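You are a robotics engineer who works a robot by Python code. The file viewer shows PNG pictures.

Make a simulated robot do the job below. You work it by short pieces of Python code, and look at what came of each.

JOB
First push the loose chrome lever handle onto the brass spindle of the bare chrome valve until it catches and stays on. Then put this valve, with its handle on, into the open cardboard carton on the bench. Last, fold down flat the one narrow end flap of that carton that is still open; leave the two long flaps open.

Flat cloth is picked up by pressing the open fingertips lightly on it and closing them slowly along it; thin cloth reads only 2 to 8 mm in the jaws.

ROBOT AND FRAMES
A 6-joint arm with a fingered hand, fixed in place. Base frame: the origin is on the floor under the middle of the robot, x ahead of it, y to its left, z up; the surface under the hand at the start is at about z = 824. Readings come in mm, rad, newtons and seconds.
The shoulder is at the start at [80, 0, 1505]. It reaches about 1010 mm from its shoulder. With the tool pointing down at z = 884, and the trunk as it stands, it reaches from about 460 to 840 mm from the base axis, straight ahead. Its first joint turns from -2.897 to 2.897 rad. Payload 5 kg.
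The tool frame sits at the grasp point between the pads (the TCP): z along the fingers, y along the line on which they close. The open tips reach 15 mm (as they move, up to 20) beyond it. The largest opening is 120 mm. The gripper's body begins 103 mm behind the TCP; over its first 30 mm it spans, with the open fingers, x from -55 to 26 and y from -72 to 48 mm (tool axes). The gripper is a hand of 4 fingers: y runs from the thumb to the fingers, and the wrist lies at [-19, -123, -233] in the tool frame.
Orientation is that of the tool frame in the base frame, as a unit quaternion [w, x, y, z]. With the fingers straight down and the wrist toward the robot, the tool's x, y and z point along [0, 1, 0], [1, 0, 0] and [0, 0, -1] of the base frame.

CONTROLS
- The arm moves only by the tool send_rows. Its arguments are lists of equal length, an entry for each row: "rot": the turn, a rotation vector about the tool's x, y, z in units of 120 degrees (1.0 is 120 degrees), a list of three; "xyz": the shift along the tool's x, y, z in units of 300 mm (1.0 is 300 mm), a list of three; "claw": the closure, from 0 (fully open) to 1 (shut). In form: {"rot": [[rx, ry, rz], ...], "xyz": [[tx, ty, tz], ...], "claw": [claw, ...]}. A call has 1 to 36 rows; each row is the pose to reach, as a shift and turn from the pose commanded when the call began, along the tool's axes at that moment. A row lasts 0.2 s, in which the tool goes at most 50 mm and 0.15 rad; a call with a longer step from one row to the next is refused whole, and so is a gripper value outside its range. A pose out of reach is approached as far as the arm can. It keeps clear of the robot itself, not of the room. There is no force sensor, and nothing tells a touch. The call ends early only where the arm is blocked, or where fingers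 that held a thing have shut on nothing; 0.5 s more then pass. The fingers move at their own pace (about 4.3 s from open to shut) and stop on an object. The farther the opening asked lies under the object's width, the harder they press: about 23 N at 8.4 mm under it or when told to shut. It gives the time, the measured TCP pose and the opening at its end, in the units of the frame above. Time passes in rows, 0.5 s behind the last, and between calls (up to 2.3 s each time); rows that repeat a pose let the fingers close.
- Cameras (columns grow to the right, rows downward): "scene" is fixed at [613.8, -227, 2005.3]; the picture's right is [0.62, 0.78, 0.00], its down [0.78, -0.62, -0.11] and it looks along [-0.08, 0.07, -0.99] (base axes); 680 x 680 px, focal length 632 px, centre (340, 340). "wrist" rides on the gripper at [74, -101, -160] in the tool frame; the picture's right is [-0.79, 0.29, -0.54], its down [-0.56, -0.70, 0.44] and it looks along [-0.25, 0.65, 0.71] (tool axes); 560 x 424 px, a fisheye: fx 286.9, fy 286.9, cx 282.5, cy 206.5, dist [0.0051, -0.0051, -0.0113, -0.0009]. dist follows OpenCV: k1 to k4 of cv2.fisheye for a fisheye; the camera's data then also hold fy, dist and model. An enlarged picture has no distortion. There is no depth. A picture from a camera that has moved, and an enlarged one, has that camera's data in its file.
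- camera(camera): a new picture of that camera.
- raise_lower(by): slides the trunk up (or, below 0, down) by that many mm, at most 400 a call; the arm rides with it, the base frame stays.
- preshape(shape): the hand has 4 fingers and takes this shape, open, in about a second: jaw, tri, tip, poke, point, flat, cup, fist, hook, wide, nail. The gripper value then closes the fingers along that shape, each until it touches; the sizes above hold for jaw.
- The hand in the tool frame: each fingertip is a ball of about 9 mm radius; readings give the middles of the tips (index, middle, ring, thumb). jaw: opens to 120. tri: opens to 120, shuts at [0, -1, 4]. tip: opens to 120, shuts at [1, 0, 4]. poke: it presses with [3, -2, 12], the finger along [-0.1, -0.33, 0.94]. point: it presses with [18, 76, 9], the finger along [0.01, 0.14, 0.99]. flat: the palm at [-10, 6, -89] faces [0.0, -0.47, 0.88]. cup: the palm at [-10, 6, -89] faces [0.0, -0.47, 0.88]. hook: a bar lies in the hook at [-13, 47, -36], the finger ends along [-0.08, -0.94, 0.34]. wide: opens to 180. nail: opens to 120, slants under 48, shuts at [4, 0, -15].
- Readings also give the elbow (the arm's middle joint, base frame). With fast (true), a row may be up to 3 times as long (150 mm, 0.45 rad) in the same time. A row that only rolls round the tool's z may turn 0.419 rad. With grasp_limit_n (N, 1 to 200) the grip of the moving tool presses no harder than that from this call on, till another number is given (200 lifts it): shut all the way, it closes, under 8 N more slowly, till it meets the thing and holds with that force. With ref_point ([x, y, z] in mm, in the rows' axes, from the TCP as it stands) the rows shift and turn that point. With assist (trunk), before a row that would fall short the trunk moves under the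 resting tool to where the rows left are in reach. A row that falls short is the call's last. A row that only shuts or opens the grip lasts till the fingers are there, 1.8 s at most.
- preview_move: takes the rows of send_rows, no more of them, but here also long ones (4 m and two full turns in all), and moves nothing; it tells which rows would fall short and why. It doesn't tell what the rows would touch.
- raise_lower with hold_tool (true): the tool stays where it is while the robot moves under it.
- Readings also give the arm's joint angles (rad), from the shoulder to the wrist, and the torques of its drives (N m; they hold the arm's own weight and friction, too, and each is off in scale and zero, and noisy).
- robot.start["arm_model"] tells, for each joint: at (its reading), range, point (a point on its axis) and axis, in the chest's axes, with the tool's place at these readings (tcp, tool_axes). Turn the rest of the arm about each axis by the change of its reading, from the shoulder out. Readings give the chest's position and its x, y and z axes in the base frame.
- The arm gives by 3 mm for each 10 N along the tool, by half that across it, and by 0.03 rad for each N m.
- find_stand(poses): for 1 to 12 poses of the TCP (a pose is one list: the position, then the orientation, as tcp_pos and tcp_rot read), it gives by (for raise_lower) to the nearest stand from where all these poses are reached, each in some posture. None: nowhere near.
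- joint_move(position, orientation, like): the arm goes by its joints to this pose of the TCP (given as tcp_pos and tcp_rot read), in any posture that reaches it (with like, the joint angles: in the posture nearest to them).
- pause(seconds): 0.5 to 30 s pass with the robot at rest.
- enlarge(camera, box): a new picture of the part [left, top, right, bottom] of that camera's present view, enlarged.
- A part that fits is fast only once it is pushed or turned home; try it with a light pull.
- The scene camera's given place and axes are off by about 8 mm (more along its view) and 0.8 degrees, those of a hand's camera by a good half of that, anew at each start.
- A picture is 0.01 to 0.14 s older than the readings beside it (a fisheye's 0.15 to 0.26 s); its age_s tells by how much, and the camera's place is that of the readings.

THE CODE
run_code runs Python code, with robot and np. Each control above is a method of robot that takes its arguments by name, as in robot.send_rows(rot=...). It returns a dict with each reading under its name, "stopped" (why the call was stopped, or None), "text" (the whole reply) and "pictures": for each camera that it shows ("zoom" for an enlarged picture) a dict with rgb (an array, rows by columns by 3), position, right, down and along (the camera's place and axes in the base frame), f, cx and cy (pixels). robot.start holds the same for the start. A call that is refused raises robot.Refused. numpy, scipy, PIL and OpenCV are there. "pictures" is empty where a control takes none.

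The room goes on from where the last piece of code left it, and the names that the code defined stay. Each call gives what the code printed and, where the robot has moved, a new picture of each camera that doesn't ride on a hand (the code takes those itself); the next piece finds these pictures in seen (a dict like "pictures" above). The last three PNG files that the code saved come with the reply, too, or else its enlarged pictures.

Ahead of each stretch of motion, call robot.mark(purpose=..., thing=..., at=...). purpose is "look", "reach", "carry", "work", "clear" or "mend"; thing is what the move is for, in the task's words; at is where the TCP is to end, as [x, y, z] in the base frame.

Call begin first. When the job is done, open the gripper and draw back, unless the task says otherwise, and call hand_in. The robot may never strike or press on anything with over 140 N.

Request:
begin()

```text
The code runs in /workdir/runs/start0.
time_s: 0.0
tcp_pos: [694.3, 170.6, 1163.7]
tcp_rot: [0.001, 0.707, 0.707, 0.0]
gripper_width: 119.7
shape: jaw
fingertips: [[8.0, 68.2, 4.1], [-14.4, 69.8, 4.9], [-36.5, 68.6, 0.0], [-0.1, -69.3, 2.2]]
joint angles: [-0.3, 0.559, 0.0, 1.81, -0.182, -1.742, 0.211]
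joint torques: [-1.26, 23.17, 0.76, 7.45, -0.44, 1.12, 0.0]
elbow: [318.9, 73.5, 1183.6]
trunk travel left (down, up): [-784.0, 56.0]
chest position: [-0.2, -0.3, 1505.6]
chest axes: [[1.0, -0.0002, -0.0001], [0.0002, 1.0, -0.0001], [0.0001, 0.0001, 1.0]]
at 0 s; pictures: scene
```

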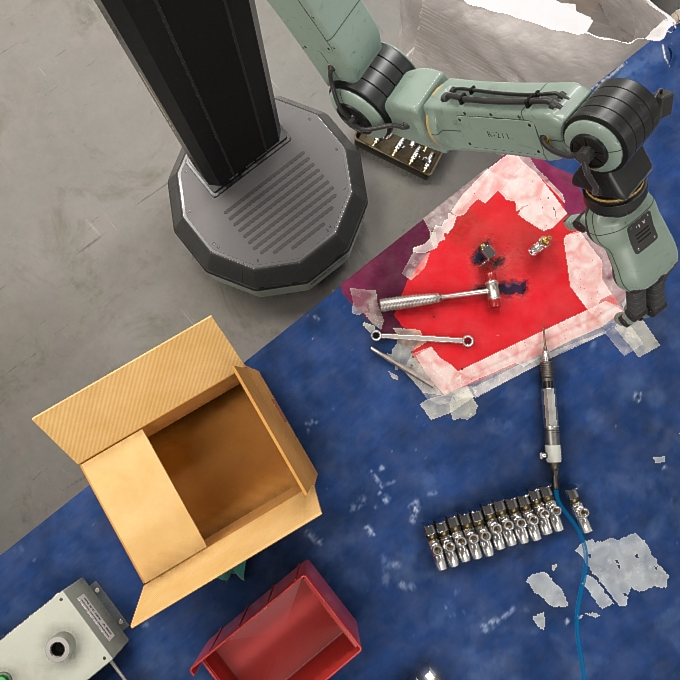

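```python
from PIL import Image
import json
print({k:v for k,v in robot.start.items() if k not in('pictures','text')})
p=robot.start['pictures']['scene']
print({k:v for k,v in p.items() if k!='rgb'})
z=robot.enlarge(camera='scene',box=[460,210,570,320])
print(z['text']); print(z['pictures']['zoom']['rgb'].shape, {k:v for k,v in z['pictures']['zoom'].items() if k!='rgb'})
Image.fromarray(z['pictures']['zoom']['rgb']).save('a.png')
z2=robot.enlarge(camera='scene',box=[20,300,350,630])
Image.fromarray(z2['pictures']['zoom']['rgb']).save('b.png')
w=robot.camera(camera='wrist')
Image.fromarray(w['pictures']['wrist']['rgb']).save('c.png')
print({k:v for k,v in w['pictures']['wrist'].items() if k!='rgb'})
```

```text
{'stopped': None, 'time_s': 0.0, 'tcp_pos': [694.3, 170.6, 1163.7], 'tcp_rot': [0.001, 0.707, 0.707, 0.0], 'gripper_width': 119.7, 'shape': 'jaw', 'fingertips': [[8.0, 68.2, 4.1], [-14.4, 69.8, 4.9], [-36.5, 68.6, 0.0], [-0.1, -69.3, 2.2]], 'joint angles': [-0.3, 0.559, 0.0, 1.81, -0.182, -1.742, 0.211], 'joint torques': [-1.26, 23.17, 0.76, 7.45, -0.44, 1.12, 0.0], 'elbow': [318.9, 73.5, 1183.6], 'trunk travel left (down, up)': [-784.0, 56.0], 'chest position': [-0.2, -0.3, 1505.6], 'chest axes': [[1.0, -0.0002, -0.0001], [0.0002, 1.0, -0.0001], [0.0001, 0.0001, 1.0]], 'arm_model': {'at': [-0.2995, 0.55903, 0.0, 1.80991, -0.18117, -1.74219, 0.21066], 'range': [[-2.86234, 2.86234], [-1.15192, 2.16421], [0.0, 0.0], [0.03491, 2.56563], [-2.86234, 2.86234], [-2.00713, 2.00713], [-3.00197, 3.00197]], 'point': [[79.8, -0.1, 105.1], [79.9, -0.1, 0.1], [141.8, 19.0, -103.5], [317.6, 73.3, -324.5], [416.6, 103.9, -273.6], [570.7, 151.5, -108.1], [612.8, 151.5, -164.0]], 'axis': [[0.0001, 0.0001, -1.0], [0.2951, -0.9555, 0.0], [0.0, 0.0, 0.0], [0.2951, -0.9555, 0.0], [0.6668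, 0.2059, 0.7162], [0.167, -0.9779, 0.1257], [0.6019, 0.0002, -0.7985]], 'slides': [False, False, False, False, False, False, False], 'tcp': [693.6, 171.0, -341.0], 'tool_axes': [[0.0, 1.0, 0.0002], [1.0, 0.0, 0.0002], [0.0002, 0.0002, -1.0]]}}
{'position': array([ 613.8, -227. , 2005.3]), 'right': array([0.6201, 0.7845, 0.    ]), 'down': array([ 0.7802, -0.6166, -0.1051]), 'along': array([-0.0825,  0.0652, -0.9945]), 'f': 632.5, 'cx': 340.0, 'cy': 340.0, 'age_s': 0.022}
6.18 times; it has an f, cx and cy of its own
(680, 680, 3) {'position': array([ 613.8, -227. , 2005.3]), 'right': array([0.6201, 0.7845, 0.    ]), 'down': array([ 0.7802, -0.6166, -0.1051]), 'along': array([-0.0825,  0.0652, -0.9945]), 'f': 3910.2, 'cx': -741.8, 'cy': 803.6, 'age_s': 0.022}
{'position': array([ 593.3,  244.9, 1323.3]), 'right': array([ 0.2887, -0.788 ,  0.5437]), 'down': array([-0.6999, -0.5612, -0.4418]), 'along': array([ 0.6533, -0.253 , -0.7136]), 'f': 286.9, 'cx': 282.5, 'cy': 206.5, 'fy': 286.9, 'dist': array([ 0.0051, -0.0051, -0.0113, -0.0009]), 'model': 'fisheye', 'age_s': 0.214}
at 0 s; pictures: a.png, b.png, c.png
```

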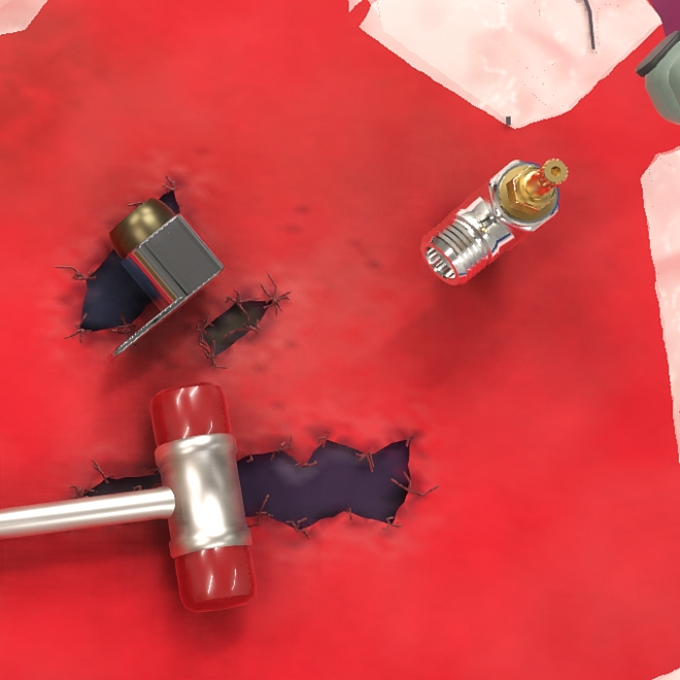

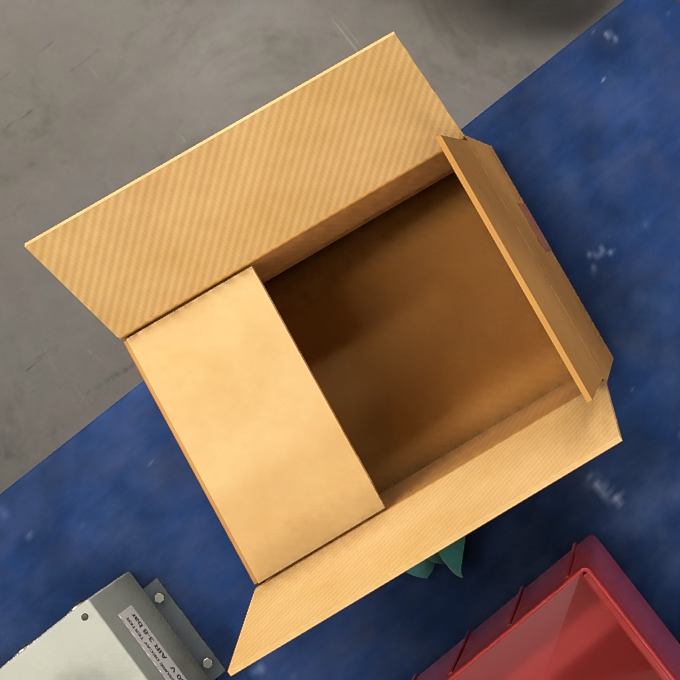

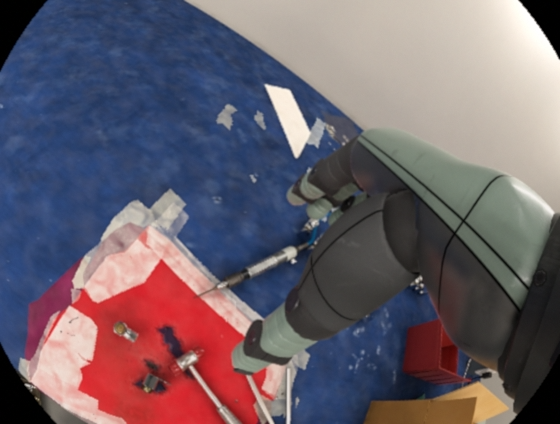

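```python
def zoom(cam,box,name=None):
    z=robot.enlarge(camera=cam,box=box)
    p=z['pictures']['zoom']
    if name: Image.fromarray(p['rgb']).save(name)
    return p
def meta(p): return {k:v for k,v in p.items() if k!='rgb'}
zh=zoom('scene',[462,230,512,280],'a.png')
zw=zoom('wrist',[100,305,190,405],'b.png'); print(meta(zw))
zr=zoom('scene',[410,470,610,590],'c.png')
```

```text
{'position': array([ 593.3,  244.9, 1323.3]), 'right': array([ 0.2887, -0.788 ,  0.5437]), 'down': array([-0.6999, -0.5612, -0.4418]), 'along': array([ 0.6533, -0.253 , -0.7136]), 'f': 857.0, 'cx': 832.6, 'cy': -317.9, 'age_s': 0.214}
at 0 s; pictures: a.png, b.png, c.png
```

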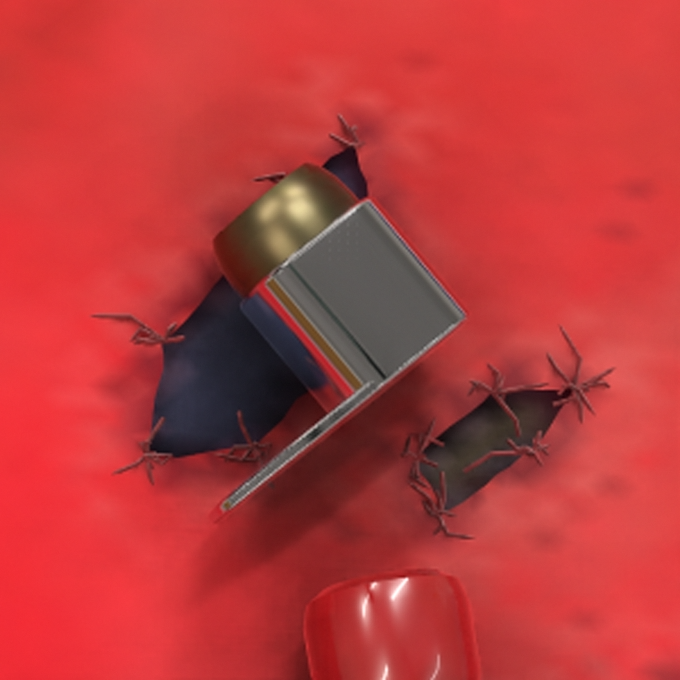

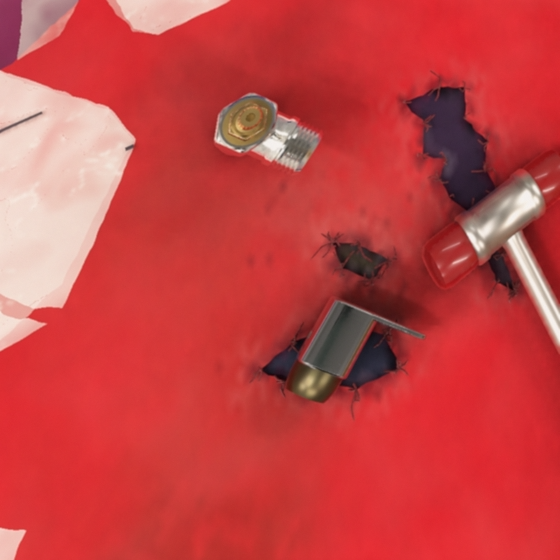

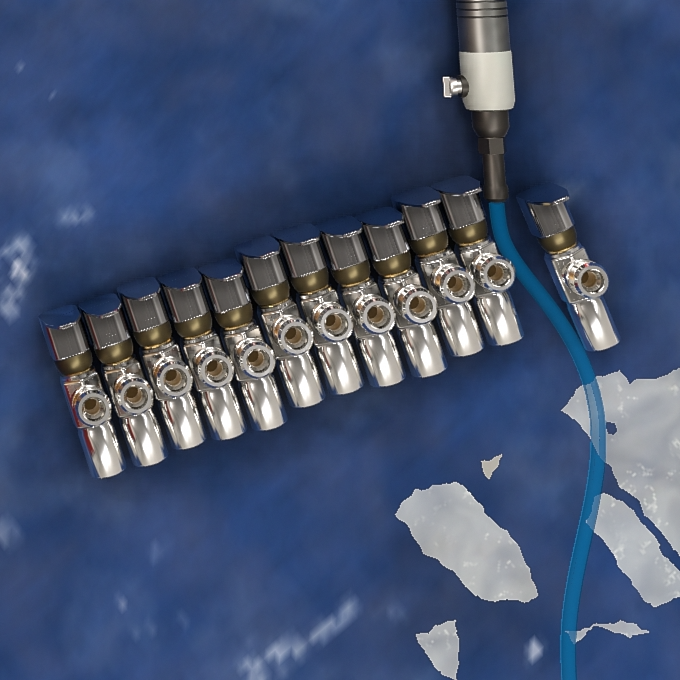

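```python
import cv2
from scipy.spatial.transform import Rotation as Rot
def ray(p,u,v):
    if p.get('model')=='fisheye':
        K=np.array([[p['f'],0,p['cx']],[0,p['fy'],p['cy']],[0,0,1]])
        x,y=cv2.fisheye.undistortPoints(np.array([[[u,v]]],float),K,np.array(p['dist']))[0,0]
    else:
        x=(u-p['cx'])/p['f']; y=(v-p['cy'])/p['f']
    d=x*np.array(p['right'])+y*np.array(p['down'])+np.array(p['along'])
    return np.array(p['position'],float),d/np.linalg.norm(d)
def atz(p,u,v,z):
    o,d=ray(p,u,v); return o+d*(z-o[2])/d[2]
def proj(p,X):
    X=np.array(X,float)-p['position']
    c=np.array([X@p['right'],X@p['down'],X@p['along']])
    if p.get('model')=='fisheye':
        r=np.hypot(c[0],c[1]); th=np.arctan2(r,c[2]); k=p['dist']
        td=th*(1+k[0]*th**2+k[1]*th**4+k[2]*th**6+k[3]*th**8)
        return np.array([p['cx']+p['f']*td*c[0]/r,p['cy']+p['fy']*td*c[1]/r])
    return np.array([p['cx']+p['f']*c[0]/c[2],p['cy']+p['f']*c[1]/c[2]])
def tri(*obs):
    A=np.zeros((3,3));b=np.zeros(3);R=[]
    for p,u,v in obs:
        o,d=ray(p,u,v);M=np.eye(3)-np.outer(d,d);A+=M;b+=M@o;R.append((o,M))
    X=np.linalg.solve(A,b)
    return X.round(1),[round(float(np.linalg.norm(M@(X-o))),1) for o,M in R]
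np.set_printoptions(suppress=True,precision=3)
S0=robot.start['pictures']['scene']
zv=zoom('scene',[518,222,564,268],'a.png')
wv=zoom('wrist',[108,313,146,351],'b.png'); print(meta(wv))
wh=zoom('wrist',[131,360,175,404],'c.png'); print(meta(wh))
print(meta(zv),meta(zh))
```

```text
{'position': array([ 593.3,  244.9, 1323.3]), 'right': array([ 0.289, -0.788,  0.544]), 'down': array([-0.7  , -0.561, -0.442]), 'along': array([ 0.653, -0.253, -0.714]), 'f': 2089.1, 'cx': 1660.7, 'cy': -835.9, 'age_s': 0.214}
{'position': array([ 593.3,  244.9, 1323.3]), 'right': array([ 0.289, -0.788,  0.544]), 'down': array([-0.7  , -0.561, -0.442]), 'along': array([ 0.653, -0.253, -0.714]), 'f': 1768.6, 'cx': 1307.4, 'cy': -1108.1, 'age_s': 0.214}
{'position': array([ 613.8, -227. , 2005.3]), 'right': array([0.62 , 0.784, 0.   ]), 'down': array([ 0.78 , -0.617, -0.105]), 'along': array([-0.083,  0.065, -0.995]), 'f': 9350.5, 'cx': -2631.3, 'cy': 1744.3, 'age_s': 0.022} {'position': array([ 613.8, -227. , 2005.3]), 'right': array([0.62 , 0.784, 0.   ]), 'down': array([ 0.78 , -0.617, -0.105]), 'along': array([-0.083,  0.065, -0.995]), 'f': 8602.5, 'cx': -1659.2, 'cy': 1496.0, 'age_s': 0.022}
at 0 s; pictures: a.png, b.png, c.png
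```

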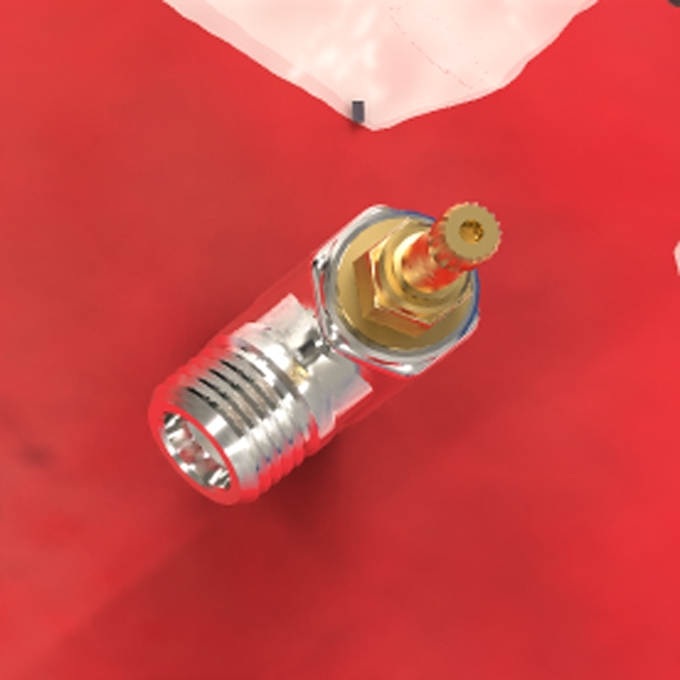

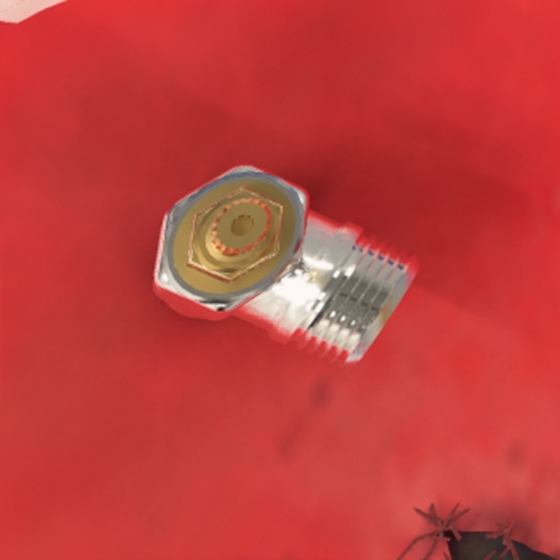

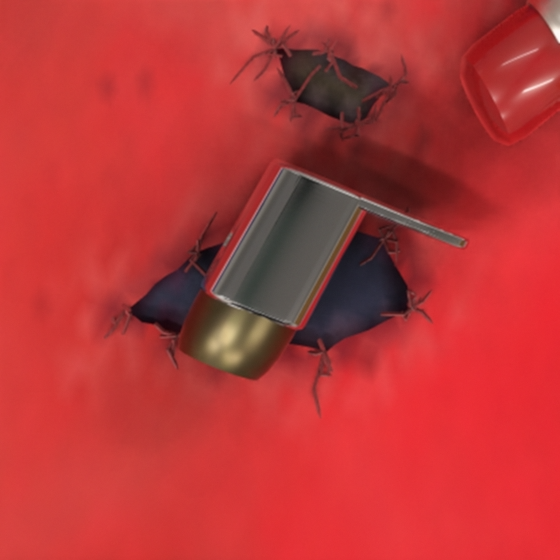

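```python
print('spindle',tri((zv,472,231),(wv,242,224)))
print('mat: right tip of small hole', tri((zh,575,392),(wh,272,45)), atz(zh,575,392,824), atz(wh,272,45,824))
print('mat: left tip small hole', tri((zh,438,510),(wh,391,95)),atz(zh,438,510,824),atz(wh,391,95,824))
print('mat: tip big', tri((zh,350,140),(wh,130,313)),atz(zh,350,140,824),atz(wh,130,313,824))
print('mat: corner big', tri((zh,150,458),(wh,411,310)),atz(zh,150,458,824),atz(wh,411,310,824))
print('tape mark',tri((zv,358,112),(zw,130,147)),atz(zv,358,112,824),atz(zw,130,147,824))
print('handle corner top', tri((zh,462,316),(wh,283,169)))
print('handle corner bottom', tri((zh,368,203),(wh,214,295)))
print('lever tip', tri((zh,224,507),(wh,465,242)))
for z in (824,836,848):
  print(z,[atz(wh,*q,z).round(1) for q in [(274,159),(203,290),(300,331),(365,201),(467,243),(179,347),(256,380)]])
  print(z,[atz(zh,*q,z).round(1) for q in [(468,316),(372,197),(240,303),(330,410),(214,522),(213,240),(310,163)]])
```

```text
spindle (array([617.3, 242.9, 929. ]), [6.9, 6.9])
mat: right tip of small hole (array([595.9, 186.7, 841.4]), [7.7, 7.7]) [587.817 192.143 824.   ] [603.877 185.295 824.   ]
mat: left tip small hole (array([596.4, 160.5, 843.5]), [7.2, 7.2]) [588.849 166.336 824.   ] [603.934 157.645 824.   ]
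mat: tip big (array([550.3, 184.4, 840.2]), [8.8, 8.8]) [540.536 190.496 824.   ] [557.952 182.304 824.   ]
mat: corner big (array([566.3, 135.1, 838.1]), [7.4, 7.4]) [558.181 139.475 824.   ] [573.149 132.066 824.   ]
tape mark (array([597.7, 273.5, 854.6]), [8.1, 8.1]) [589.045 285.67  824.   ] [606.482 276.519 824.   ]
handle corner top (array([578.8, 174.9, 858.5]), [7.8, 7.8])
handle corner bottom (array([558.7, 174.7, 857.7]), [7.8, 7.8])
lever tip (array([578.8, 134.5, 852.4]), [7.8, 7.8])
824 [array([587.1, 172.8, 824. ]), array([564.7, 172.1, 824. ]), array([564.2, 150.7, 824. ]), array([586.3, 151.6, 824. ]), array([586.2, 127.7, 824. ]), array([555.9, 170.6, 824. ]), array([555.3, 153.9, 824. ])]
824 [array([570.2, 187.3, 824. ]), array([548.7, 187.7, 824. ]), array([548.9, 163.5, 824. ]), array([568.5, 163.6, 824. ]), array([570.7, 140.7, 824. ]), array([539.7, 166.3, 824. ]), array([539.6, 184. , 824. ])]
836 [array([587.2, 174.5, 836. ]), array([565.4, 173.8, 836. ]), array([564.9, 153. , 836. ]), array([586.5, 153.9, 836. ]), array([586.4, 130.5, 836. ]), array([556.8, 172.4, 836. ]), array([556.2, 156.1, 836. ])]
836 [array([570.6, 183.1, 836. ]), array([549.4, 183.5, 836. ]), array([549.6, 159.5, 836. ]), array([569. , 159.6, 836. ]), array([571.2, 136.9, 836. ]), array([540.4, 162.3, 836. ]), array([540.3, 179.8, 836. ])]
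848 [array([587.4, 176.3, 848. ]), array([566.1, 175.6, 848. ]), array([565.6, 155.3, 848. ]), array([586.7, 156.1, 848. ]), array([586.6, 133.4, 848. ]), array([557.7, 174.2, 848. ]), array([557.1, 158.3, 848. ])]
848 [array([571.1, 178.9, 848. ]), array([550.1, 179.3, 848. ]), array([550.3, 155.5, 848. ]), array([569.4, 155.7, 848. ]), array([571.6, 133.2, 848. ]), array([541.2, 158.3, 848. ]), array([541.1, 175.6, 848. ])]
at 0 s; pictures: none, as the robot has not moved
```

```python
from scipy.optimize import least_squares
AM=robot.start['arm_model']
def q2R(q): return Rot.from_quat([q[1],q[2],q[3],q[0]]).as_matrix()
def R2q(R):
    x,y,z,w=Rot.from_matrix(R).as_quat(); return [float(w),float(x),float(y),float(z)]
def fk(q,h=1505.6):
    R=np.eye(3);t=np.zeros(3);pts=[]
    for i in range(7):
        a=np.array(AM['axis'][i]);p=np.array(AM['point'][i])
        pts.append(R@p+t+[0,0,h])
        if np.linalg.norm(a)<.5: continue
        Ri=Rot.from_rotvec(a/np.linalg.norm(a)*(q[i]-AM['at'][i])).as_matrix()
        t=t+R@(p-Ri@p);R=R@Ri
    return R@np.array(AM['tcp'])+t+[0,0,h],R@np.array(AM['tool_axes']).T,pts
idx=[0,1,3,4,5,6]
lo=np.array(AM['range'])[idx,0];hi=np.array(AM['range'])[idx,1]
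def ik(P,R,q0,h=1505.6):
    def f(x):
        q=np.zeros(7);q[idx]=x;p,r,_=fk(q,h)
        return np.r_[(p-P)/300,Rot.from_matrix(r@R.T).as_rotvec()]
    s=least_squares(f,np.clip(np.array(q0)[idx],lo+1e-4,hi-1e-4),bounds=(lo,hi))
    q=np.zeros(7);q[idx]=s.x
    return q,np.linalg.norm(s.fun)
def Rx(d): return Rot.from_euler('x',d,degrees=True).as_matrix()
def Ry(d): return Rot.from_euler('y',d,degrees=True).as_matrix()
def Rz(d): return Rot.from_euler('z',d,degrees=True).as_matrix()
R0=q2R(robot.start['tcp_rot']);P0=np.array(robot.start['tcp_pos'])
RA=np.array([[-1,0,0],[0,1,0],[0,0,-1.]]).T
RB=np.array([[1,0,0],[0,-1,0],[0,0,-1.]]).T
def interp(P1,R1,P2,R2,s):
    return P1+(P2-P1)*s, Rot.from_rotvec(Rot.from_matrix(R2@R1.T).as_rotvec()*s).as_matrix()@R1
def trace(poses,q,h=1505.6,n=8,verbose=False):
    for (P1,R1),(P2,R2) in zip(poses[:-1],poses[1:]):
        worst=0;m6=9
        for s in np.linspace(0,1,n+1)[1:]:
            q,e=ik(*interp(np.array(P1,float),R1,np.array(P2,float),R2,s),q,h);worst=max(worst,e);m6=min(m6,abs(q[5]))
            if verbose: print('    ',q.round(2),round(e,3))
        pts=fk(q,h)[2]
        print('  ',q.round(2),'err',round(worst,3),'min|j6|',round(m6,2),'elbow',pts[3].round(),'wrist',pts[5].round())
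    return q
for h in (1505.6,1400):
  for nm,RG in (('A',RA),('B',RB)):
    for tilt in (15,30):
        print(h,nm,tilt)
        Rg=Ry(tilt)@RG;Ri=Ry(-90)@Rg
        trace([(P0,R0),([573,164,842],Rg),([612,245,940],Ri),([612,245,905],Ri)],robot.start['joint angles'],h)
print([atz(S0,*q,824).round() for q in [(340,287),(0,555),(600,85)]])
```

```text
1505.6 A 15
   [-0.07  0.58  0.    0.74  0.66 -1.53 -1.51] err 0.0 min|j6| 1.53 elbow [ 334.   18. 1186.] wrist [ 652.   41. 1062.]
   [-0.37 -0.09  0.    1.54  1.24 -0.3  -2.69] err 0.0 min|j6| 0.3 elbow [  82.    1. 1097.] wrist [ 392.  122. 1019.]
   [-0.37 -0.07  0.    1.42  1.53 -0.28 -3.  ] err 0.009 min|j6| 0.28 elbow [  91.    4. 1097.] wrist [393. 122. 987.]
1505.6 A 30
   [-0.07  0.83  0.    0.21  0.68 -1.47 -1.54] err 0.086 min|j6| 1.47 elbow [ 406.   22. 1260.] wrist [ 678.   40. 1054.]
   [-0.34 -0.05  0.    1.66  0.65 -0.58 -1.96] err 0.0 min|j6| 0.58 elbow [  99.    7. 1097.] wrist [ 420.  122. 1073.]
   [-0.34 -0.03  0.    1.55  0.76 -0.5  -2.09] err 0.0 min|j6| 0.5 elbow [ 103.    8. 1097.] wrist [ 420.  122. 1038.]
1505.6 B 15
   [-0.49  0.75  0.    0.44 -0.45 -1.72  2.03] err 0.0 min|j6| 1.72 elbow [ 349.  144. 1234.] wrist [ 614.  287. 1072.]
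   [-0.86  0.23  0.    1.2  -1.29 -1.46  3.  ] err 0.16 min|j6| 1.46 elbow [ 164.   98. 1118.] wrist [ 381.  348. 1031.]
   [-0.85  0.22  0.    1.16 -1.27 -1.42  3.  ] err 0.221 min|j6| 1.42 elbow [ 165.   95. 1117.] wrist [ 381.  340. 1016.]
1505.6 B 30
   [-0.45  0.87  0.    0.21 -0.38 -1.72  1.91] err 0.12 min|j6| 1.7 elbow [ 383.  147. 1274.] wrist [ 637.  269. 1080.]
   [-0.85  0.3   0.    1.12 -1.16 -1.51  2.94] err 0.02 min|j6| 1.51 elbow [ 184.  119. 1128.] wrist [ 401.  368. 1040.]
   [-0.85  0.32  0.    1.02 -1.16 -1.46  3.  ] err 0.03 min|j6| 1.46 elbow [ 188.  122. 1131.] wrist [ 401.  363. 1014.]
1400 A 15
   [-0.07  0.51  0.    1.17  0.69 -1.82 -1.28] err 0.0 min|j6| 1.79 elbow [ 311.   17. 1063.] wrist [ 652.   41. 1062.]
   [-0.37 -0.11  0.    1.87  0.63 -0.5  -2.04] err 0.0 min|j6| 0.5 elbow [ 75.  -2. 991.] wrist [ 392.  122. 1019.]
   [-0.37 -0.11  0.    1.77  0.76 -0.42 -2.19] err 0.0 min|j6| 0.42 elbow [ 74.  -3. 991.] wrist [392. 122. 984.]
1400 A 30
   [-0.07  0.72  0.    0.72  0.71 -1.84 -1.28] err 0.0 min|j6| 1.84 elbow [ 376.   19. 1118.] wrist [ 706.   41. 1034.]
   [-0.34 -0.02  0.    1.95  0.46 -0.85 -1.71] err 0.0 min|j6| 0.85 elbow [107.  10. 992.] wrist [ 420.  122. 1073.]
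   [-0.34 -0.04  0.    1.86  0.51 -0.75 -1.78] err 0.0 min|j6| 0.75 elbow [101.   8. 992.] wrist [ 420.  122. 1038.]
1400 B 15
   [-0.49  0.69  0.    0.82 -0.51 -2.01  1.86] err 0.108 min|j6| 1.96 elbow [ 335.  136. 1111.] wrist [ 633.  294. 1052.]
   [-0.88  0.24  0.    1.34 -1.36 -1.55  2.96] err 0.076 min|j6| 1.55 elbow [ 166.  105. 1014.] wrist [382. 368. 981.]
   [-0.88  0.24  0.    1.28 -1.35 -1.52  3.  ] err 0.036 min|j6| 1.52 elbow [ 166.  104. 1014.] wrist [381. 364. 958.]
1400 B 30
   [-0.45  0.9   0.    0.4  -0.42 -2.01  1.8 ] err 0.136 min|j6| 1.98 elbow [ 389.  149. 1178.] wrist [ 675.  288. 1052.]
   [-0.85  0.27  0.    1.47 -1.17 -1.64  2.65] err 0.108 min|j6| 1.64 elbow [ 176.  111. 1018.] wrist [ 401.  368. 1040.]
   [-0.85  0.27  0.    1.37 -1.16 -1.6   2.74] err 0.0 min|j6| 1.6 elbow [ 176.  110. 1018.] wrist [ 401.  368. 1005.]
[array([437., -87., 824.]), array([ 441., -876.,  824.]), array([437., 562., 824.])]
at 0 s; pictures: none, as the robot has not moved
```

```python
zhand=zoom('scene',[540,180,680,340],'a.png')
zfin=zoom('scene',[548,478,608,538],'b.png')
zfin2=zoom('scene',[415,512,480,577],'c.png')
```

```text
at 0 s; pictures: a.png, b.png, c.png
```

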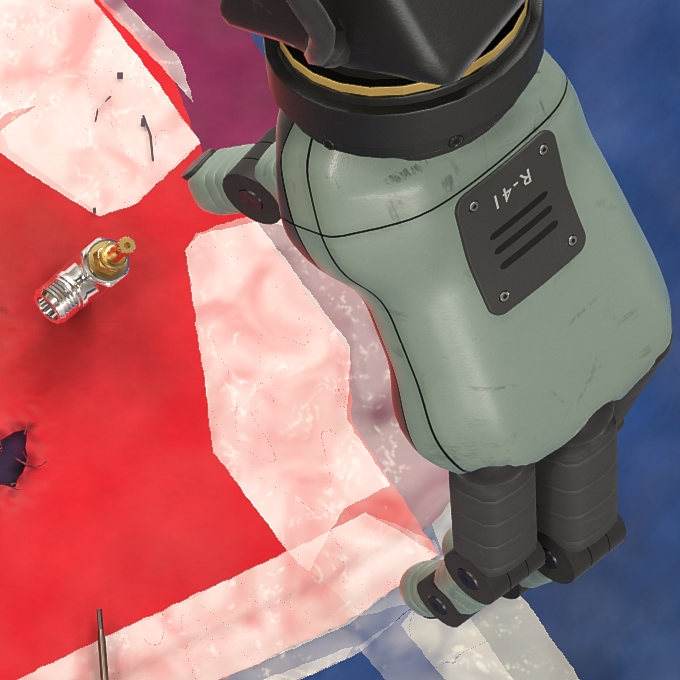

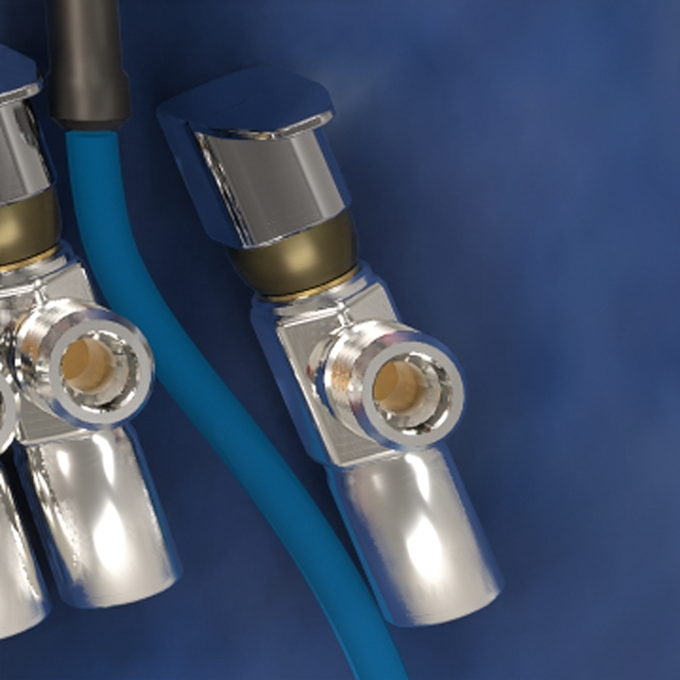

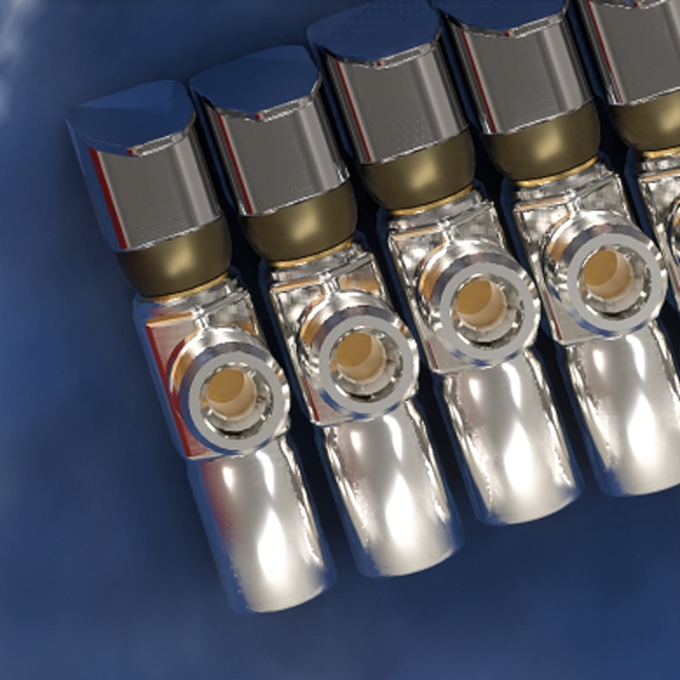

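```python
import pickle
LOG=[]
def tiles(tag):
    # sharp undistorted tiles of the wrist view, for calibration
    out=[]
    for x0 in range(0,480,93):
        for y0 in (0,83,166,249,331):
            try: out.append(zoom('wrist',[x0,y0,x0+93,y0+93]))
            except robot.Refused as e: pass
    return out
W0=w['pictures']['wrist']
T0=tiles('start'); print(len(T0))
ST=[zoom('scene',[x0,y0,x0+170,y0+170]) for x0 in (0,170,340,510) for y0 in (0,170,340,510)]
robot.mark(purpose='reach',thing='loose chrome lever handle',at=[573,164,840])
r=robot.preshape(shape='tip'); print(r['text'])
r=robot.raise_lower(by=-80); print(r['text'])
W1=robot.camera(camera='wrist')['pictures']['wrist']
Image.fromarray(W1['rgb']).resize((1120,848),Image.LANCZOS).save('a.png')
T1=tiles('1')
zoom('scene',[530,180,680,330],'b.png');
```

```text
30
time_s: 0.9
tcp_pos: [694.1, 170.8, 1163.9]
tcp_rot: [0.001, 0.707, 0.707, 0.0]
gripper_width: 116.1
shape: tip
fingertips: [[-0.1, 63.5, 5.1], [-12.3, -3.5, -49.9], [-32.5, -8.1, -62.9], [1.0, -69.7, 1.9]]
joint angles: [-0.3, 0.559, 0.0, 1.81, -0.182, -1.742, 0.211]
joint torques: [-0.89, 22.93, 0.32, 6.93, -0.34, 0.93, 0.07]
elbow: [318.9, 73.5, 1183.6]
trunk travel left (down, up): [-784.0, 56.0]
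chest position: [-0.4, -0.3, 1505.6]
chest axes: [[1.0, 0.0001, 0.0], [-0.0001, 1.0, -0.0001], [0.0, 0.0001, 1.0]]
time_s: 2.4
tcp_pos: [694.0, 171.6, 1084.6]
tcp_rot: [0.001, 0.707, 0.707, 0.0]
gripper_width: 116.1
shape: tip
fingertips: [[-0.1, 63.5, 5.1], [-11.5, -4.5, -55.3], [-33.1, -7.7, -65.5], [1.0, -69.7, 1.9]]
joint angles: [-0.3, 0.56, 0.0, 1.812, -0.182, -1.744, 0.211]
joint torques: [-1.4, 22.69, -0.51, 6.67, -0.35, 1.05, 0.13]
elbow: [318.5, 75.0, 1100.8]
trunk travel left (down, up): [-704.0, 136.0]
chest position: [-0.4, -0.1, 1424.7]
chest axes: [[1.0, 0.0, 0.0002], [0.0, 1.0, 0.0], [-0.0002, 0.0, 1.0]]
at 2 s; pictures: scene, a.png, b.png
```

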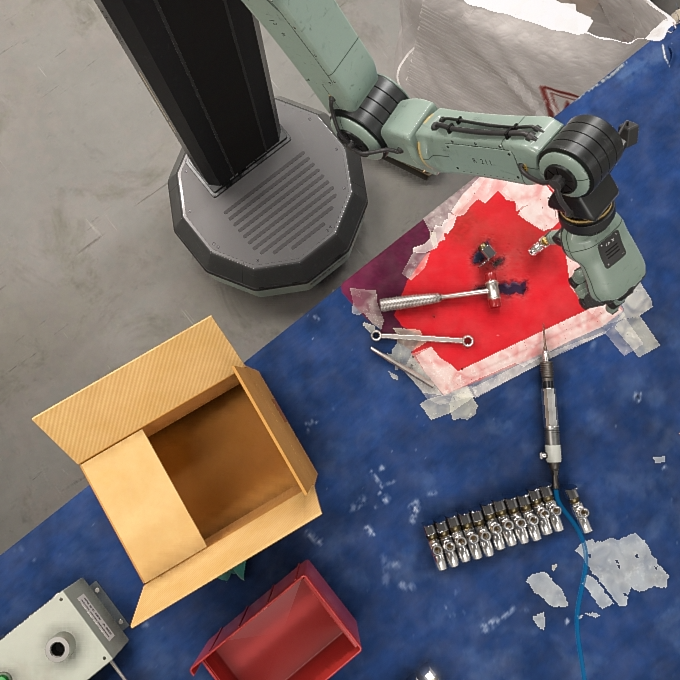

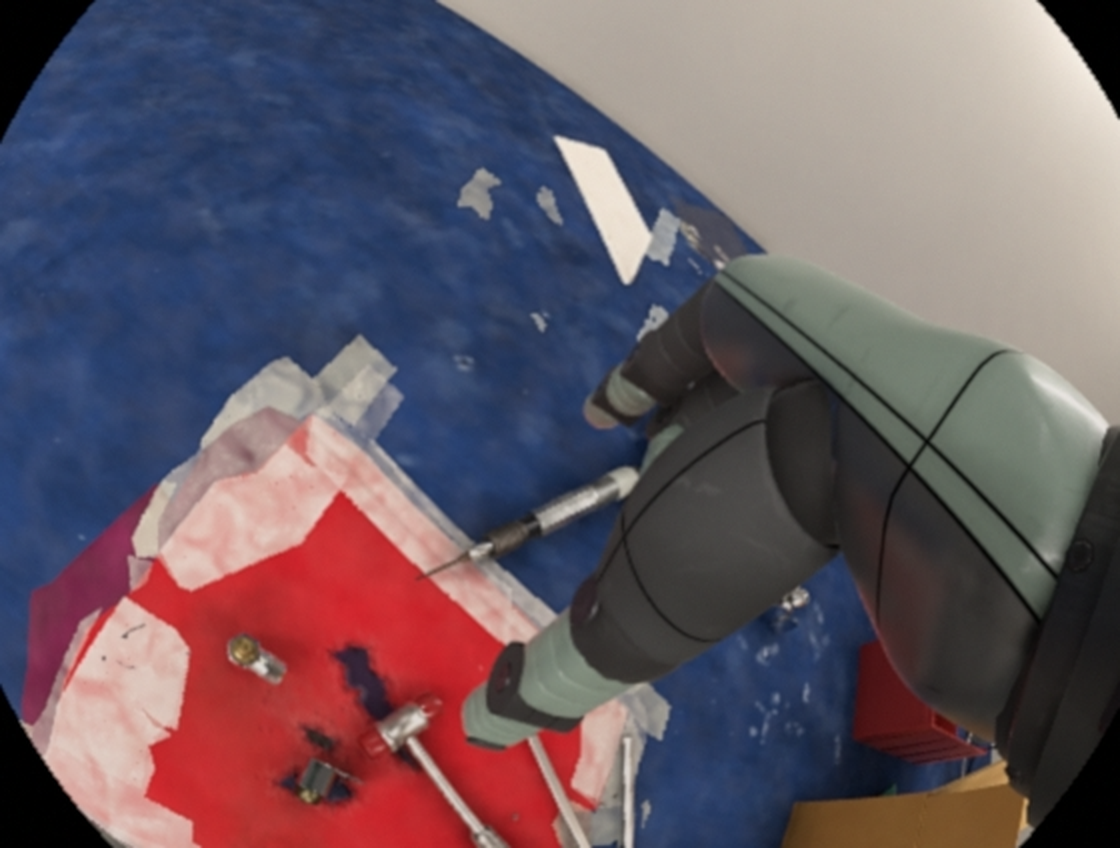

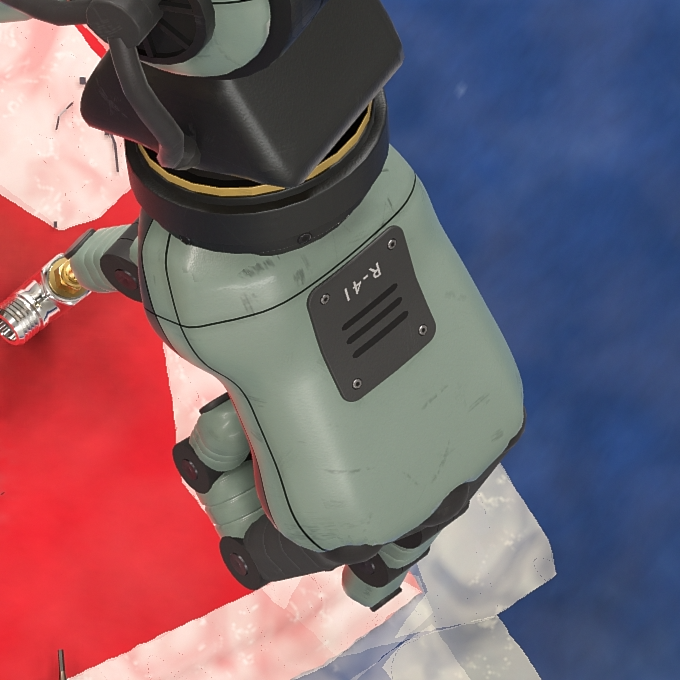

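```python
def projN(p,X):
    X=X-p['position']; c=np.stack([X@p['right'],X@p['down'],X@p['along']],-1)
    return p['cx']+p['f']*c[...,0]/c[...,2],p['cy']+p['f']*c[...,1]/c[...,2],c[...,2]
def camR(p):
    M=np.array([p['right'],p['down'],p['along']],float).T
    U,_,Vt=np.linalg.svd(M); return U@Vt
def corr(p,c,e=None):
    R=camR(p); q=dict(p)
    pos=np.array(p['position'])+R@c[:3]; R2=R@Rot.from_rotvec(c[3:6]).as_matrix()
    if e is not None:
        pos=pos+e[:3]; R2=Rot.from_rotvec(e[3:6]).as_matrix()@R2
    q['position']=pos;q['right'],q['down'],q['along']=R2.T
    return q
def rectify(T,x0,x1,y0,y1,res,z=824,c=np.zeros(6),e=None):
    xs=np.arange(x0,x1,res);ys=np.arange(y0,y1,res)
    G=np.stack(list(np.meshgrid(xs,ys,indexing='ij'))+[np.full((len(xs),len(ys)),z)],-1).astype(float)
    out=np.zeros(G.shape[:2]+(3,),np.uint8);best=np.full(G.shape[:2],-1.)
    for t in T:
        u,v,d=projN(corr(t,c,e),G);H,Wd=t['rgb'].shape[:2]
        m=np.minimum(np.minimum(u,Wd-u),np.minimum(v,H-v));m[d<=0]=-1
        ok=(m>2)&(m>best)
        if not ok.any(): continue
        im=cv2.remap(cv2.GaussianBlur(t['rgb'],(0,0),.8),(u-.5).astype(np.float32),(v-.5).astype(np.float32),cv2.INTER_LINEAR)
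        out[ok]=im[ok];best[ok]=m[ok]
    return out
BOX=(440,1150,-350,650,0.5)
RS=rectify(ST,*BOX);RW0=rectify(T0,*BOX);RW1=rectify(T1,*BOX)
for n,i in zip('abc',(RS,RW0,RW1)): Image.fromarray(i).resize((1000,710),Image.LANCZOS).save(n+'.png')
```

```text
at 2 s; pictures: a.png, b.png, c.png
```

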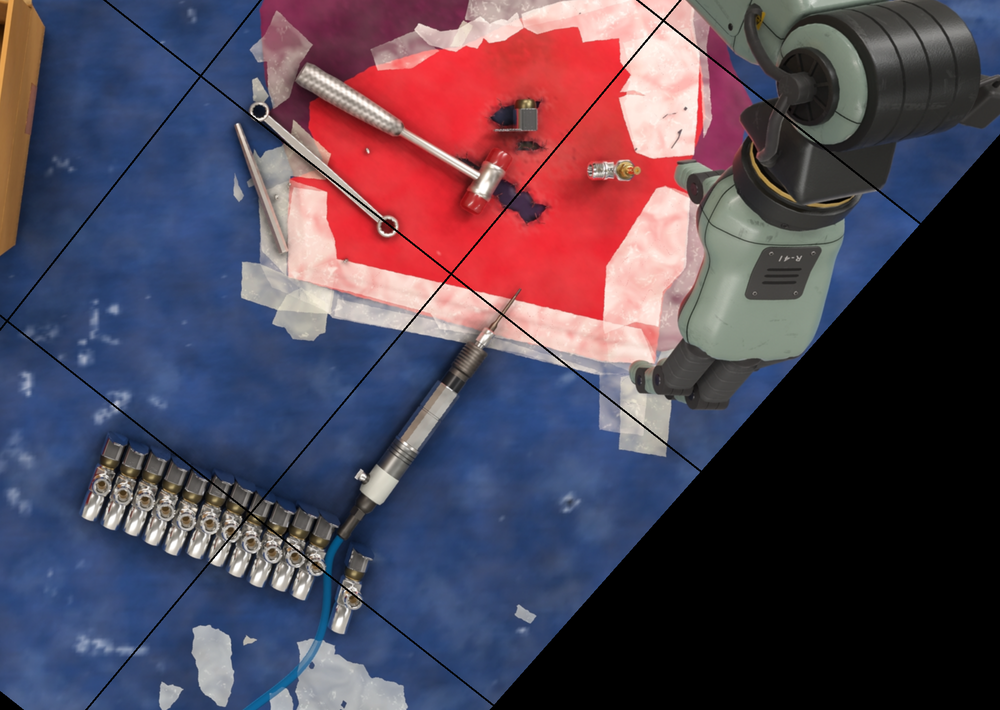

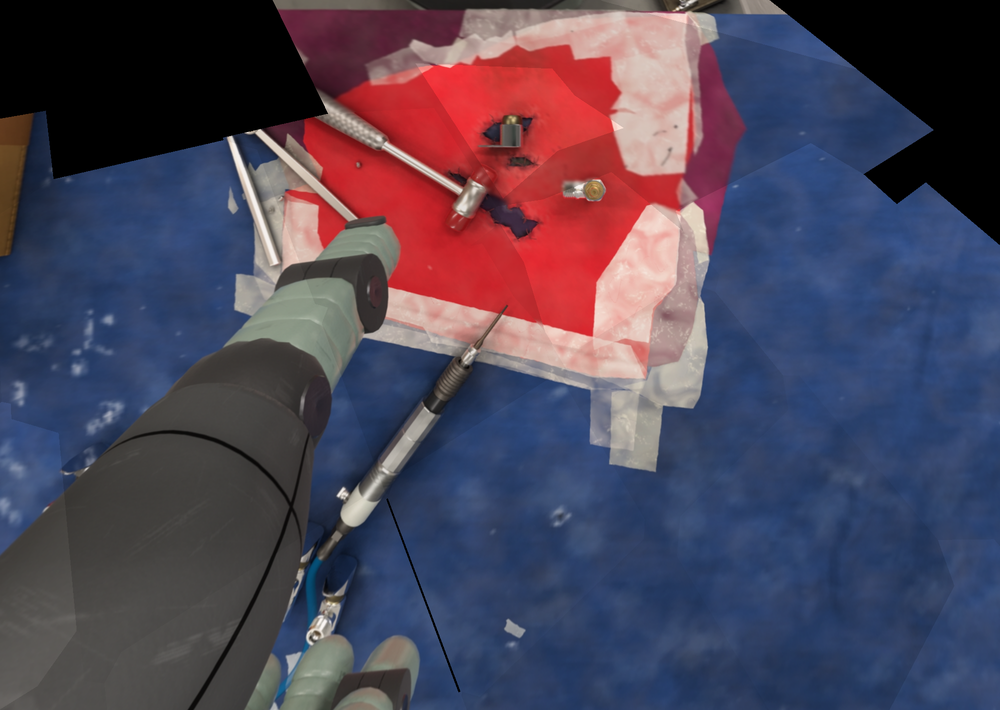

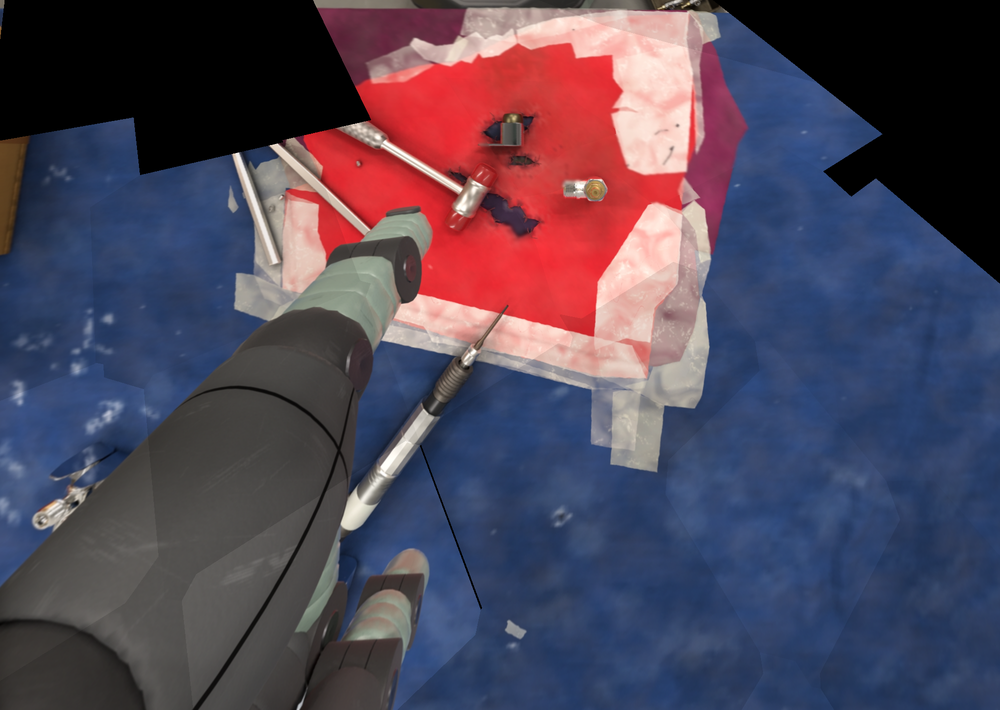

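```python
Pc=np.array([694.0,171.0,1084.4]);Rc=np.array([[0,1,0],[1,0,0],[0,0,-1.]]).T;Cc=0.0
last=r
def plan(wps,v=30,wv_=0.11,n=None,hold=0,smooth=0):
    """wps: list of (P,R,claw); eased rows through the waypoints"""
    pts=[(Pc,Rc,Cc)]+[(np.array(P,float),R,c) for P,R,c in wps]
    dense=[];L=[]
    for (P1,R1,c1),(P2,R2,c2) in zip(pts[:-1],pts[1:]):
        L.append(max(np.linalg.norm(P2-P1)/v,Rot.from_matrix(R2@R1.T).magnitude()/wv_,1e-3))
    cum=np.r_[0,np.cumsum(L)]
    def at(s):
        s=min(max(s,0),cum[-1]);k=min(np.searchsorted(cum,s,side='right')-1,len(L)-1);u=(s-cum[k])/L[k]
        P,R=interp(pts[k][0],pts[k][1],pts[k+1][0],pts[k+1][1],u)
        return P,R,pts[k][2]+(pts[k+1][2]-pts[k][2])*u
    N=n or max(2,int(np.ceil(cum[-1]+2)))
    ramp=min(3,N/2)
    vel=np.array([min(1,(i+.5)/ramp,(N-i-.5)/ramp) for i in range(N)]);S=np.cumsum(vel)/vel.sum()*cum[-1]
    out=[]
    for s in S:
        P,R,c=at(s)
        wd=min(smooth,s,cum[-1]-s)
        if wd>1e-6:
            A=[at(s+d) for d in np.linspace(-wd,wd,9)]
            P=np.mean([a[0] for a in A],0);R=Rot.from_matrix([a[1] for a in A]).mean().as_matrix()
        out.append((P,R,c))
    return out+[out[-1]]*hold
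def rows(ps):
    return dict(rot=[(Rot.from_matrix(Rc.T@R).as_rotvec()/np.radians(120)).tolist() for P,R,c in ps],
                xyz=[(Rc.T@(P-Pc)/300).tolist() for P,R,c in ps],claw=[float(np.clip(c,0,1)) for P,R,c in ps])
def send(ps,**kw):
    global Pc,Rc,Cc,last
    r=robot.send_rows(**rows(ps),**kw);last=r
    Pc,Rc,Cc=ps[-1]
    print(r['text']);print('stopped',r['stopped'])
    print('cmd',Pc.round(1),'err',(np.array(r['tcp_pos'])-Pc).round(1),'rot err deg',np.degrees(Rot.from_matrix(q2R(r['tcp_rot'])@Rc.T).as_rotvec()).round(2))
    LOG.append((Pc.copy(),Rc.copy(),Cc,{k:v for k,v in r.items() if k!='pictures'}))
    return r
Rg=Ry(20)@RA
ps=plan([([600,160,925],Rg,0.66)])
pv=robot.preview_move(**rows(ps));print(pv['text'])
trace([(Pc,Rc),([600,160,925],Rg),([574,165,841],Rg),([580,165,900],Rg),([622,242,945],Ry(-90)@Rg),([622,242,900],Ry(-90)@Rg)],last['joint angles'],1424.7)
```

```text
every row is in reach
fingertips at the last pose, as now bent (base frame): [[598.0, 224.0, 920.0], [630.0, 156.0, 972.0], [653.0, 152.0, 974.0], [599.0, 90.0, 923.0]]
   [-0.06  0.65  0.    1.07  0.72 -1.93 -1.2 ] err 0.0 min|j6| 1.72 elbow [ 357.   17. 1124.] wrist [ 698.   37. 1137.]
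   [-0.07  0.58  0.    0.95  0.68 -1.77 -1.32] err 0.0 min|j6| 1.77 elbow [ 335.   18. 1106.] wrist [ 672.   42. 1053.]
   [-0.07  0.59  0.    1.11  0.71 -1.9  -1.21] err 0.0 min|j6| 1.79 elbow [ 337.   18. 1107.] wrist [ 678.   42. 1112.]
   [-0.35 -0.07  0.    1.83  0.61 -0.57 -1.98] err 0.0 min|j6| 0.57 elbow [  89.    3. 1016.] wrist [ 410.  119. 1043.]
   [-0.35 -0.07  0.    1.7   0.76 -0.47 -2.15] err 0.0 min|j6| 0.47 elbow [  89.    3. 1016.] wrist [410. 119. 998.]
at 2 s; pictures: scene
```

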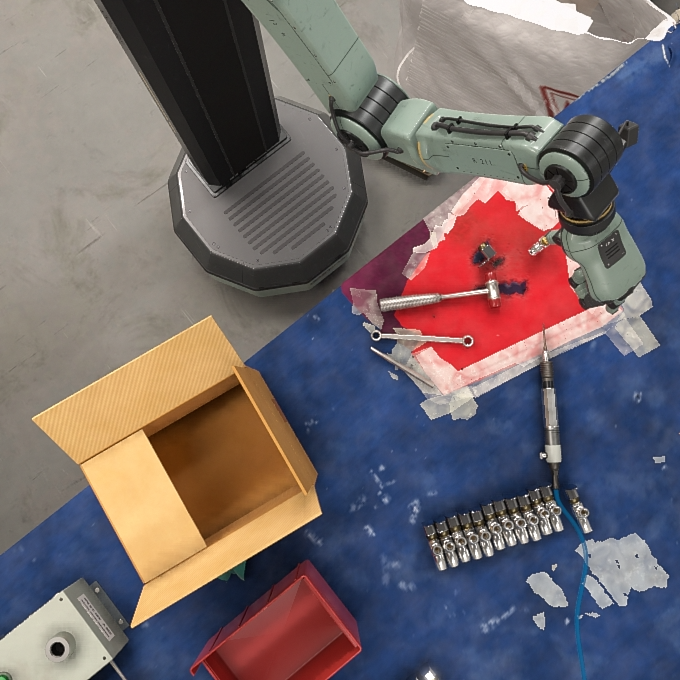

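```python
robot.mark(purpose='reach',thing='loose chrome lever handle',at=[574,164,841])
r=send(plan([([594,160,928],Rg,0.66)]))
W2=robot.camera(camera='wrist')['pictures']['wrist']
Image.fromarray(W2['rgb']).resize((1120,848),Image.LANCZOS).save('a.png')
T2=tiles('2')
def zat(cam,full,X,half,name=None):
    u,v=proj(full,X);H,Wd=full['rgb'].shape[:2]
    u=int(round(np.clip(u,half,Wd-half)));v=int(round(np.clip(v,half,H-half)))
    return zoom(cam,[u-half,v-half,u+half,v+half],name)
w2h=zat('wrist',W2,[574,160,835],40,'b.png')
w2v=zat('wrist',W2,[625,240,865],45,'c.png')
```

```text
time_s: 6.3
tcp_pos: [594.8, 160.5, 927.2]
tcp_rot: [-0.177, -0.001, 0.984, 0.001]
gripper_width: 37.9
shape: tip
fingertips: [[0.6, 27.3, 4.9], [-12.1, -4.8, -56.2], [-33.3, -8.2, -66.6], [-0.2, -29.0, 3.4]]
joint angles: [-0.061, 0.635, 0.0, 1.105, 0.724, -1.943, -1.189]
joint torques: [-1.85, 23.74, 0.01, 7.43, 1.14, -0.61, -0.17]
elbow: [353.4, 16.0, 1122.2]
joints allow a turn about the tool's z of: [2.269, -0.349]
trunk travel left (down, up): [-704.0, 136.0]
chest position: [0.1, -0.1, 1424.7]
chest axes: [[1.0, 0.0, -0.0002], [0.0, 1.0, 0.0], [0.0002, 0.0, 1.0]]
stopped None
cmd [594. 160. 928.] err [ 0.8  0.5 -0.8] rot err deg [0.13 0.39 0.09]
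at 6 s; pictures: scene, a.png, b.png, c.png
```

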